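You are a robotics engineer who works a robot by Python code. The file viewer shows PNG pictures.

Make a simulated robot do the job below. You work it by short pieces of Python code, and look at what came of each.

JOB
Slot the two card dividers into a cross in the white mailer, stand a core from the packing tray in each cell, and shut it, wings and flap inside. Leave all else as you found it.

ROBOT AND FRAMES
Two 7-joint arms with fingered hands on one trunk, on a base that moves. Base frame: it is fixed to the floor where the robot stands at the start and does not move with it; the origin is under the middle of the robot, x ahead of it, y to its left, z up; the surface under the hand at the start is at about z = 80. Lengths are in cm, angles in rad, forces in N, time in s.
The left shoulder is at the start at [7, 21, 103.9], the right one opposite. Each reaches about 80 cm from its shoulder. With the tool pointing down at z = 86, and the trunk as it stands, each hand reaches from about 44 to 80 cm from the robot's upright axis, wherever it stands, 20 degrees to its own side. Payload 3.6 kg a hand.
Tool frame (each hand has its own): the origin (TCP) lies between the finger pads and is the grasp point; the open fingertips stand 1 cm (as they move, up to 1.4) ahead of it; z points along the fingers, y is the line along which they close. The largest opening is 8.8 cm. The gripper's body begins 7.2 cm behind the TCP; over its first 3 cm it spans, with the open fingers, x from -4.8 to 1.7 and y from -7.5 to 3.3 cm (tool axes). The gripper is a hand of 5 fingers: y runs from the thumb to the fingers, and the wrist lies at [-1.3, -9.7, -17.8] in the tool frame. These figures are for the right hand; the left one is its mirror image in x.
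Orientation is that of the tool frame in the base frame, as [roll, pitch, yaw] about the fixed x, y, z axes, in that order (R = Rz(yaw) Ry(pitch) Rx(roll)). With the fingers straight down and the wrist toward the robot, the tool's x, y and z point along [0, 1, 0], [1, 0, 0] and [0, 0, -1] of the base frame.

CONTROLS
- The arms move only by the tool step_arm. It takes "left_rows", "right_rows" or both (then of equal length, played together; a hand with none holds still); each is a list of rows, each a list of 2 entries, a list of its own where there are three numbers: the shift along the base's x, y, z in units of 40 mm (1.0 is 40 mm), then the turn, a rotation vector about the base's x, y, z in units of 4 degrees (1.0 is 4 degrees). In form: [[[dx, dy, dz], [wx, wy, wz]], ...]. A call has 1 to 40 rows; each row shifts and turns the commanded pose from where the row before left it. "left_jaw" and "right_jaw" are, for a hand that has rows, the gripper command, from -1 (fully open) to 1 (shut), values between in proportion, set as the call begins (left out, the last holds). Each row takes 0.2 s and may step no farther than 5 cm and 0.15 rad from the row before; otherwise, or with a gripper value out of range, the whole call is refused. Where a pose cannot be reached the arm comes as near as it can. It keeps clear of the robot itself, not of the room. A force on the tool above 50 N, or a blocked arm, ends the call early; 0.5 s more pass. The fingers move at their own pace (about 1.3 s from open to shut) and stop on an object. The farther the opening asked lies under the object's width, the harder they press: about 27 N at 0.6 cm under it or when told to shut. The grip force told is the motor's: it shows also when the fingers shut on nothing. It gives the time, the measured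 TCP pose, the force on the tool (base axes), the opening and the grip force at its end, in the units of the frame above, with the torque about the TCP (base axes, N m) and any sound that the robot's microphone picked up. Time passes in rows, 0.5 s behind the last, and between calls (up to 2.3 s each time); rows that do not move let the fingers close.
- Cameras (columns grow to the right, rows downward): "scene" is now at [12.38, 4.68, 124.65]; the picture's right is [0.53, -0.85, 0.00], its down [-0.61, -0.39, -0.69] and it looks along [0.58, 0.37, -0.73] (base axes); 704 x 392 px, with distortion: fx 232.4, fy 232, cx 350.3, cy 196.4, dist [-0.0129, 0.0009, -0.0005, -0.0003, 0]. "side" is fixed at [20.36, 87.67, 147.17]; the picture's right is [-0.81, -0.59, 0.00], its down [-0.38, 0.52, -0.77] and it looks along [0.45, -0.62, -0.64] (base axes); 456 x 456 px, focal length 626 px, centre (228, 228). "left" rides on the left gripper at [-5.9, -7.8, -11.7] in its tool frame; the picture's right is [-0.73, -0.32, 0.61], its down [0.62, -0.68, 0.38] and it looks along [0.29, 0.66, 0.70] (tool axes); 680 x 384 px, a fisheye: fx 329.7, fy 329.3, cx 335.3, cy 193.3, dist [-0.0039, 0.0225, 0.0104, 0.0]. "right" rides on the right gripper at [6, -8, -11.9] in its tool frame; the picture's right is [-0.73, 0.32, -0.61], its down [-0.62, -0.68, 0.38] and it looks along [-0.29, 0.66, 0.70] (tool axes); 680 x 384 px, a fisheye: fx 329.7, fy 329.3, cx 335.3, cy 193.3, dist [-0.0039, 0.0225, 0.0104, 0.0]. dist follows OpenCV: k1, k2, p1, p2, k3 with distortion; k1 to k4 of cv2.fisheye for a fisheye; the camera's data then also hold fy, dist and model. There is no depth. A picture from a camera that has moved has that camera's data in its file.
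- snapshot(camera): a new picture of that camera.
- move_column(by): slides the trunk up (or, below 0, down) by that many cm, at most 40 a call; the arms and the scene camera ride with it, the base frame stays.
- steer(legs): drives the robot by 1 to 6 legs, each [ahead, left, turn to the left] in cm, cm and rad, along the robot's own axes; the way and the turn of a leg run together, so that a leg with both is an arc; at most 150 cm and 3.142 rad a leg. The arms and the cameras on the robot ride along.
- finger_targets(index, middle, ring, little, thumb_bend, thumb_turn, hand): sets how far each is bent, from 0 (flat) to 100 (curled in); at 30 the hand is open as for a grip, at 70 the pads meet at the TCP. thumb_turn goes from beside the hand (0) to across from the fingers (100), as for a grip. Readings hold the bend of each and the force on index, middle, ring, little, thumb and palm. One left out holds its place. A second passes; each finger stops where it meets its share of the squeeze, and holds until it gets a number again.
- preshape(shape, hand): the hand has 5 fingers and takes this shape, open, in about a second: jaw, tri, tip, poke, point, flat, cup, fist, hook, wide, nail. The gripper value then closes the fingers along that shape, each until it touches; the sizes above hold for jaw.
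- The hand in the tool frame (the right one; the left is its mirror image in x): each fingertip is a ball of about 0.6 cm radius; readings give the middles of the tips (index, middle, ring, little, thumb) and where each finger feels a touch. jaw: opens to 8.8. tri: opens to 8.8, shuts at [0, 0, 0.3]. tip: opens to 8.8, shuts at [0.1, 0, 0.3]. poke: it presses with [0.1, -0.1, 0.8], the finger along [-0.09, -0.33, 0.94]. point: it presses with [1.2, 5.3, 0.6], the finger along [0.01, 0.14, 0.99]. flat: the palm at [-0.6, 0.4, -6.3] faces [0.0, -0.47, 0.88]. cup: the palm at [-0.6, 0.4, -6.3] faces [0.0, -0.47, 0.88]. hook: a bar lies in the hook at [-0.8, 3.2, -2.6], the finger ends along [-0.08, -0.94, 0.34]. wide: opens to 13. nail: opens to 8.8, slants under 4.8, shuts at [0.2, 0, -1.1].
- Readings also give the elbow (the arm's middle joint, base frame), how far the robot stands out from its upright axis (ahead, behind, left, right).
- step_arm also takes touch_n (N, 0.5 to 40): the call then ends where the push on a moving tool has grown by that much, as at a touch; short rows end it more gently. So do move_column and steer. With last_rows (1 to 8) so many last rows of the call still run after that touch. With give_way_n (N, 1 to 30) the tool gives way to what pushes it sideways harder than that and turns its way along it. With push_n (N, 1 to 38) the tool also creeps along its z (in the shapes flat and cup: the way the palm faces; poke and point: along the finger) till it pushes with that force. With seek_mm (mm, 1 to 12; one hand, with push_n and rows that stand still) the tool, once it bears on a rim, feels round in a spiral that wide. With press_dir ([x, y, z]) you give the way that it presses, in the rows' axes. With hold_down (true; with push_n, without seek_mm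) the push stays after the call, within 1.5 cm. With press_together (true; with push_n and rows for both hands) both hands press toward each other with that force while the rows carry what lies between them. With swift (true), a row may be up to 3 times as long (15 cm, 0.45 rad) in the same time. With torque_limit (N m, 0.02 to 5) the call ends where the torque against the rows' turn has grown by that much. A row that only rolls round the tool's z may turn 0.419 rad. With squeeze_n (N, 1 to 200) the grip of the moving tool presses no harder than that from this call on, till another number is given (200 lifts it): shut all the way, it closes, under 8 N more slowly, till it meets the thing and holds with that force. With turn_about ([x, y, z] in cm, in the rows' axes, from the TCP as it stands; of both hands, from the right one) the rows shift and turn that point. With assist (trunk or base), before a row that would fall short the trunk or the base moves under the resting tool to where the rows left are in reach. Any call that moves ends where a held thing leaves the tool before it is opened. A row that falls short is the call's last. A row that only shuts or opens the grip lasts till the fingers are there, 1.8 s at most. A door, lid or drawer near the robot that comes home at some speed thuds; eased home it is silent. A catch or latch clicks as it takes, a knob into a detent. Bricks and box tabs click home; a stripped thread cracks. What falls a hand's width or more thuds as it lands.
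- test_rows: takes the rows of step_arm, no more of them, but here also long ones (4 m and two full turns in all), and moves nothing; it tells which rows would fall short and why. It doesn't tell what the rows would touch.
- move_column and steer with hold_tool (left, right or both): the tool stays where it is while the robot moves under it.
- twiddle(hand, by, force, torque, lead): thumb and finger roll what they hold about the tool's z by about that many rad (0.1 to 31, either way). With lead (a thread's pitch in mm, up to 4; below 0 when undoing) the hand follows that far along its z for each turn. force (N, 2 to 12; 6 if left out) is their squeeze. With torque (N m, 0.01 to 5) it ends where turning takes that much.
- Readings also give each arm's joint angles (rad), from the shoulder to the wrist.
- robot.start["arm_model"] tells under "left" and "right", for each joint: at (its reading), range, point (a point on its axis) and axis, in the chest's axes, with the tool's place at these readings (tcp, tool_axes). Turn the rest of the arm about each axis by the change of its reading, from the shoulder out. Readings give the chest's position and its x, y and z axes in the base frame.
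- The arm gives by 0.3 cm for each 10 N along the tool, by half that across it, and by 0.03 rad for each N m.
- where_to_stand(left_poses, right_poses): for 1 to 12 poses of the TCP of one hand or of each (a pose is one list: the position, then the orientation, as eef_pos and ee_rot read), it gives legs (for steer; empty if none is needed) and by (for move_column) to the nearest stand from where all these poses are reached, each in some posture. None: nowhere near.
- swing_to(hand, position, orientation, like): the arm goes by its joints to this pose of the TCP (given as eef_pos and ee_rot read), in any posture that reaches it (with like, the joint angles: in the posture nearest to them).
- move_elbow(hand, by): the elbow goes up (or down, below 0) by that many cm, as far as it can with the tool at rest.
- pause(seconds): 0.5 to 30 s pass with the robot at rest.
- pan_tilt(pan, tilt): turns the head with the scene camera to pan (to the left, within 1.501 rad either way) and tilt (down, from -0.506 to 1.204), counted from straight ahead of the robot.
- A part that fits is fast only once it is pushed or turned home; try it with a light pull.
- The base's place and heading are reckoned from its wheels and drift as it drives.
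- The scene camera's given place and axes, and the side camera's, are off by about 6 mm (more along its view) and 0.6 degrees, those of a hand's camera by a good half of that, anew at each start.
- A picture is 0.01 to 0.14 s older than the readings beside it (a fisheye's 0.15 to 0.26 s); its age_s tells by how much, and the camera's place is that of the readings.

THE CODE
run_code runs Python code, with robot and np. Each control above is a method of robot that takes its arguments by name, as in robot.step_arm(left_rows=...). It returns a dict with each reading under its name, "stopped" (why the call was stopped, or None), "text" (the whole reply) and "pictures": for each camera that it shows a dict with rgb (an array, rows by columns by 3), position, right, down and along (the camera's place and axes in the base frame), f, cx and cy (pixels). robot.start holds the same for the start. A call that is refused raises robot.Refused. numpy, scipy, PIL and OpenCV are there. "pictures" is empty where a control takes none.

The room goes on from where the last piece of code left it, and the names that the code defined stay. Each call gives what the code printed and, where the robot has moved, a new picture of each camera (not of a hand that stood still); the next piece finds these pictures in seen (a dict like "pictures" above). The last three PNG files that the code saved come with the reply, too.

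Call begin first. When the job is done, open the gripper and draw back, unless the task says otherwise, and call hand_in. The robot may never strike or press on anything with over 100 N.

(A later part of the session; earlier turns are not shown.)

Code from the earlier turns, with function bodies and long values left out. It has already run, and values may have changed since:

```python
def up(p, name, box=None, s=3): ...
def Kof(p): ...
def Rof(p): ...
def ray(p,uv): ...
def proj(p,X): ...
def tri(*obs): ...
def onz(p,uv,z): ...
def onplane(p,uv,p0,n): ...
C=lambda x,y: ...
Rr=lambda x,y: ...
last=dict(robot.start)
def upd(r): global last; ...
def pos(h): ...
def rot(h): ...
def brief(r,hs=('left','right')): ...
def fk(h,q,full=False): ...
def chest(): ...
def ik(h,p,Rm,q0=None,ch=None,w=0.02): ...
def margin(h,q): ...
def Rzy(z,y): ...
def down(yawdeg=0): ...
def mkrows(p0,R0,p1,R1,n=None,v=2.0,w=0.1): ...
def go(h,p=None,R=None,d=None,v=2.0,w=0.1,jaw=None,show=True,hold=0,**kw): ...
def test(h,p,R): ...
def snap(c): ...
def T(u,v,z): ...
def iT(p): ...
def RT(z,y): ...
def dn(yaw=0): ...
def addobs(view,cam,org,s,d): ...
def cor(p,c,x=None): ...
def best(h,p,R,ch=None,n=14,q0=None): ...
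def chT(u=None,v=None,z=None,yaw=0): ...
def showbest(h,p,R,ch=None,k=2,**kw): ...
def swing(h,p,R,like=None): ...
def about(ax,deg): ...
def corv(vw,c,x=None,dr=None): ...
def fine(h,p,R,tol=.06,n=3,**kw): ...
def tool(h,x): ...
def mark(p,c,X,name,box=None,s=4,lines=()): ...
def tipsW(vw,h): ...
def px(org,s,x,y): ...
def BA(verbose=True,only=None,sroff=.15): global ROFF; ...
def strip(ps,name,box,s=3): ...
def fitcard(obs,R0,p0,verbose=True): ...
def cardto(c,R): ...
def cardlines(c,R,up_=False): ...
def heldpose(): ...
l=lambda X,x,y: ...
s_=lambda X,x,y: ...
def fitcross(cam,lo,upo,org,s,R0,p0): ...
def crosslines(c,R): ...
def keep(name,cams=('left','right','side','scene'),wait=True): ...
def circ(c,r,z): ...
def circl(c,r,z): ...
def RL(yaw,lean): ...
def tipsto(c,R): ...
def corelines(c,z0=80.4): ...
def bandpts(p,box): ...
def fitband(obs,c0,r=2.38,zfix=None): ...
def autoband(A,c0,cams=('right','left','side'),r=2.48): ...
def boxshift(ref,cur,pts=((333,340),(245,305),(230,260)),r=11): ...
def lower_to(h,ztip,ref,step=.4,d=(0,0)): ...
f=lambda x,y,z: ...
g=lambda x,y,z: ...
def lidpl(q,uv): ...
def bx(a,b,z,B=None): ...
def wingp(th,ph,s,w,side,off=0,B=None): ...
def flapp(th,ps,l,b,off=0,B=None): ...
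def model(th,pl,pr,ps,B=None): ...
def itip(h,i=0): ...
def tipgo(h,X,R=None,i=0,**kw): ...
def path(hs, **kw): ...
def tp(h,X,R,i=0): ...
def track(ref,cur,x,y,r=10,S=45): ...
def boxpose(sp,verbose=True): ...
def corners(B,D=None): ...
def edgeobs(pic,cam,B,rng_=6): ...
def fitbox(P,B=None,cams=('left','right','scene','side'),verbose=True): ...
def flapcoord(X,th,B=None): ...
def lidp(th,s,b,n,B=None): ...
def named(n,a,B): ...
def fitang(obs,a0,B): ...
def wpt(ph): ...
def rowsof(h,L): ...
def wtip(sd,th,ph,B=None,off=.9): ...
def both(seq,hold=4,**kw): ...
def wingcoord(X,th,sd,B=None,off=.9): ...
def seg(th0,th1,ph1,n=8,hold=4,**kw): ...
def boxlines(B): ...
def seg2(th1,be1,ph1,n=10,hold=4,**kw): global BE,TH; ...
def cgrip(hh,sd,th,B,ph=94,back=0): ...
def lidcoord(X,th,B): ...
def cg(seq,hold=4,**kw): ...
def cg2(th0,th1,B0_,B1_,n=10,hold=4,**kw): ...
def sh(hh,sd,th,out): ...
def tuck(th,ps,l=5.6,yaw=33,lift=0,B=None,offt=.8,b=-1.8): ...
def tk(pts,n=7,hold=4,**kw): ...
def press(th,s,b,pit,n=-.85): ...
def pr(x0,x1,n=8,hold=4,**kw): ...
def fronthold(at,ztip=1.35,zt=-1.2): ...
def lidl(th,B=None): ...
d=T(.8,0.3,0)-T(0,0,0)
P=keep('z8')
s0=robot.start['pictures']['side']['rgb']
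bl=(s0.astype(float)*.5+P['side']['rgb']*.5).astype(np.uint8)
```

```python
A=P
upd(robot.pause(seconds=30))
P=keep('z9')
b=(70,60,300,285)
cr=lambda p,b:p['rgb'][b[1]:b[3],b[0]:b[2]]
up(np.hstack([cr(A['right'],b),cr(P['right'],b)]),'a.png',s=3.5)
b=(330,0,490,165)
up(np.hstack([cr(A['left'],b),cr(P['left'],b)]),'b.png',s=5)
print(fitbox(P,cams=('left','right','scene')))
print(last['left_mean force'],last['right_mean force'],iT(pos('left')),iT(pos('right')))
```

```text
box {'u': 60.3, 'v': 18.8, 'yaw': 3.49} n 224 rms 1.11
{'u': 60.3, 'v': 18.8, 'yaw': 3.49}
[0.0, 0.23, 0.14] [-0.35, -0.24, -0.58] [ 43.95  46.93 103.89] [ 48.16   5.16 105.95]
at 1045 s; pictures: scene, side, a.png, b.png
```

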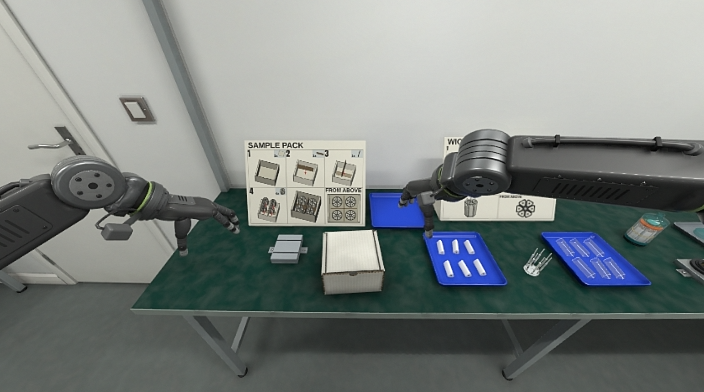

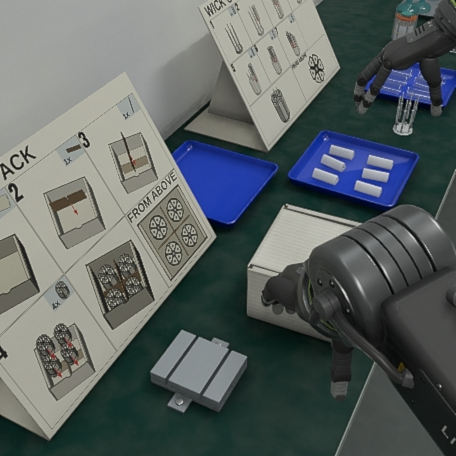

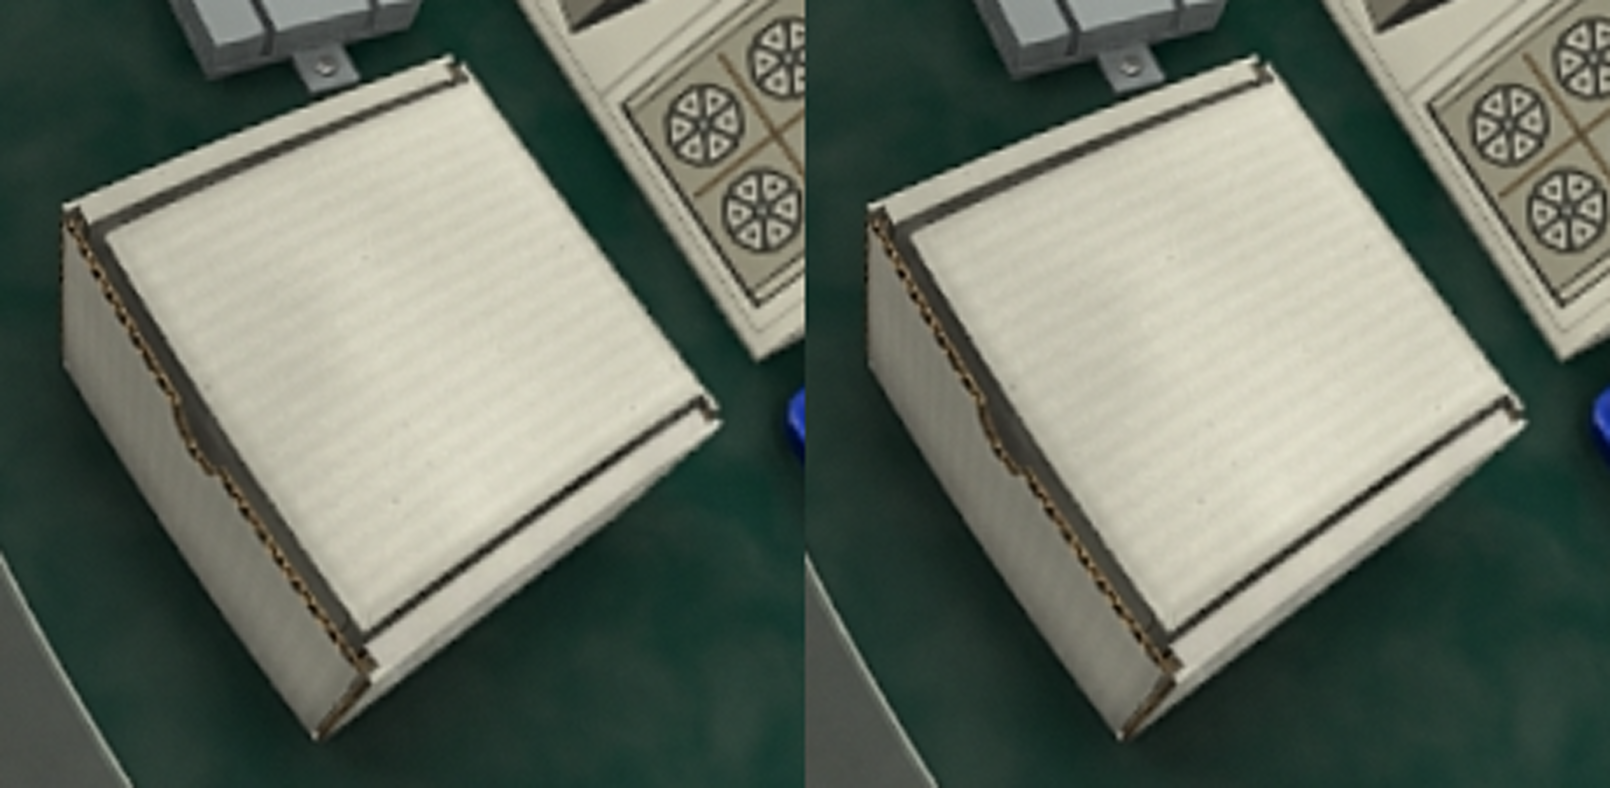

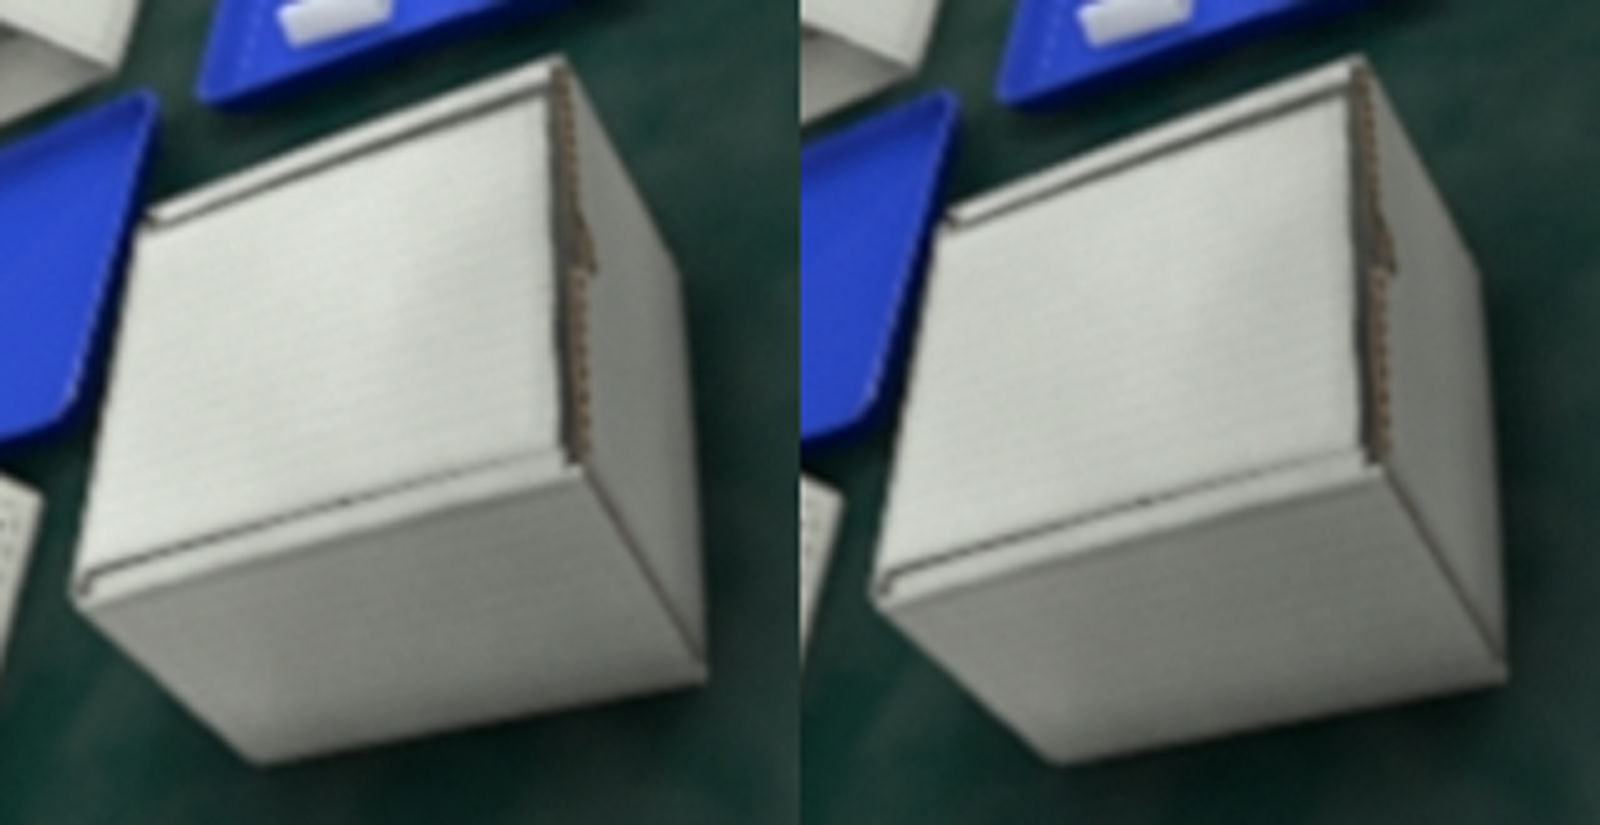

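Request:
hand_in()

```text
Handed in.
```

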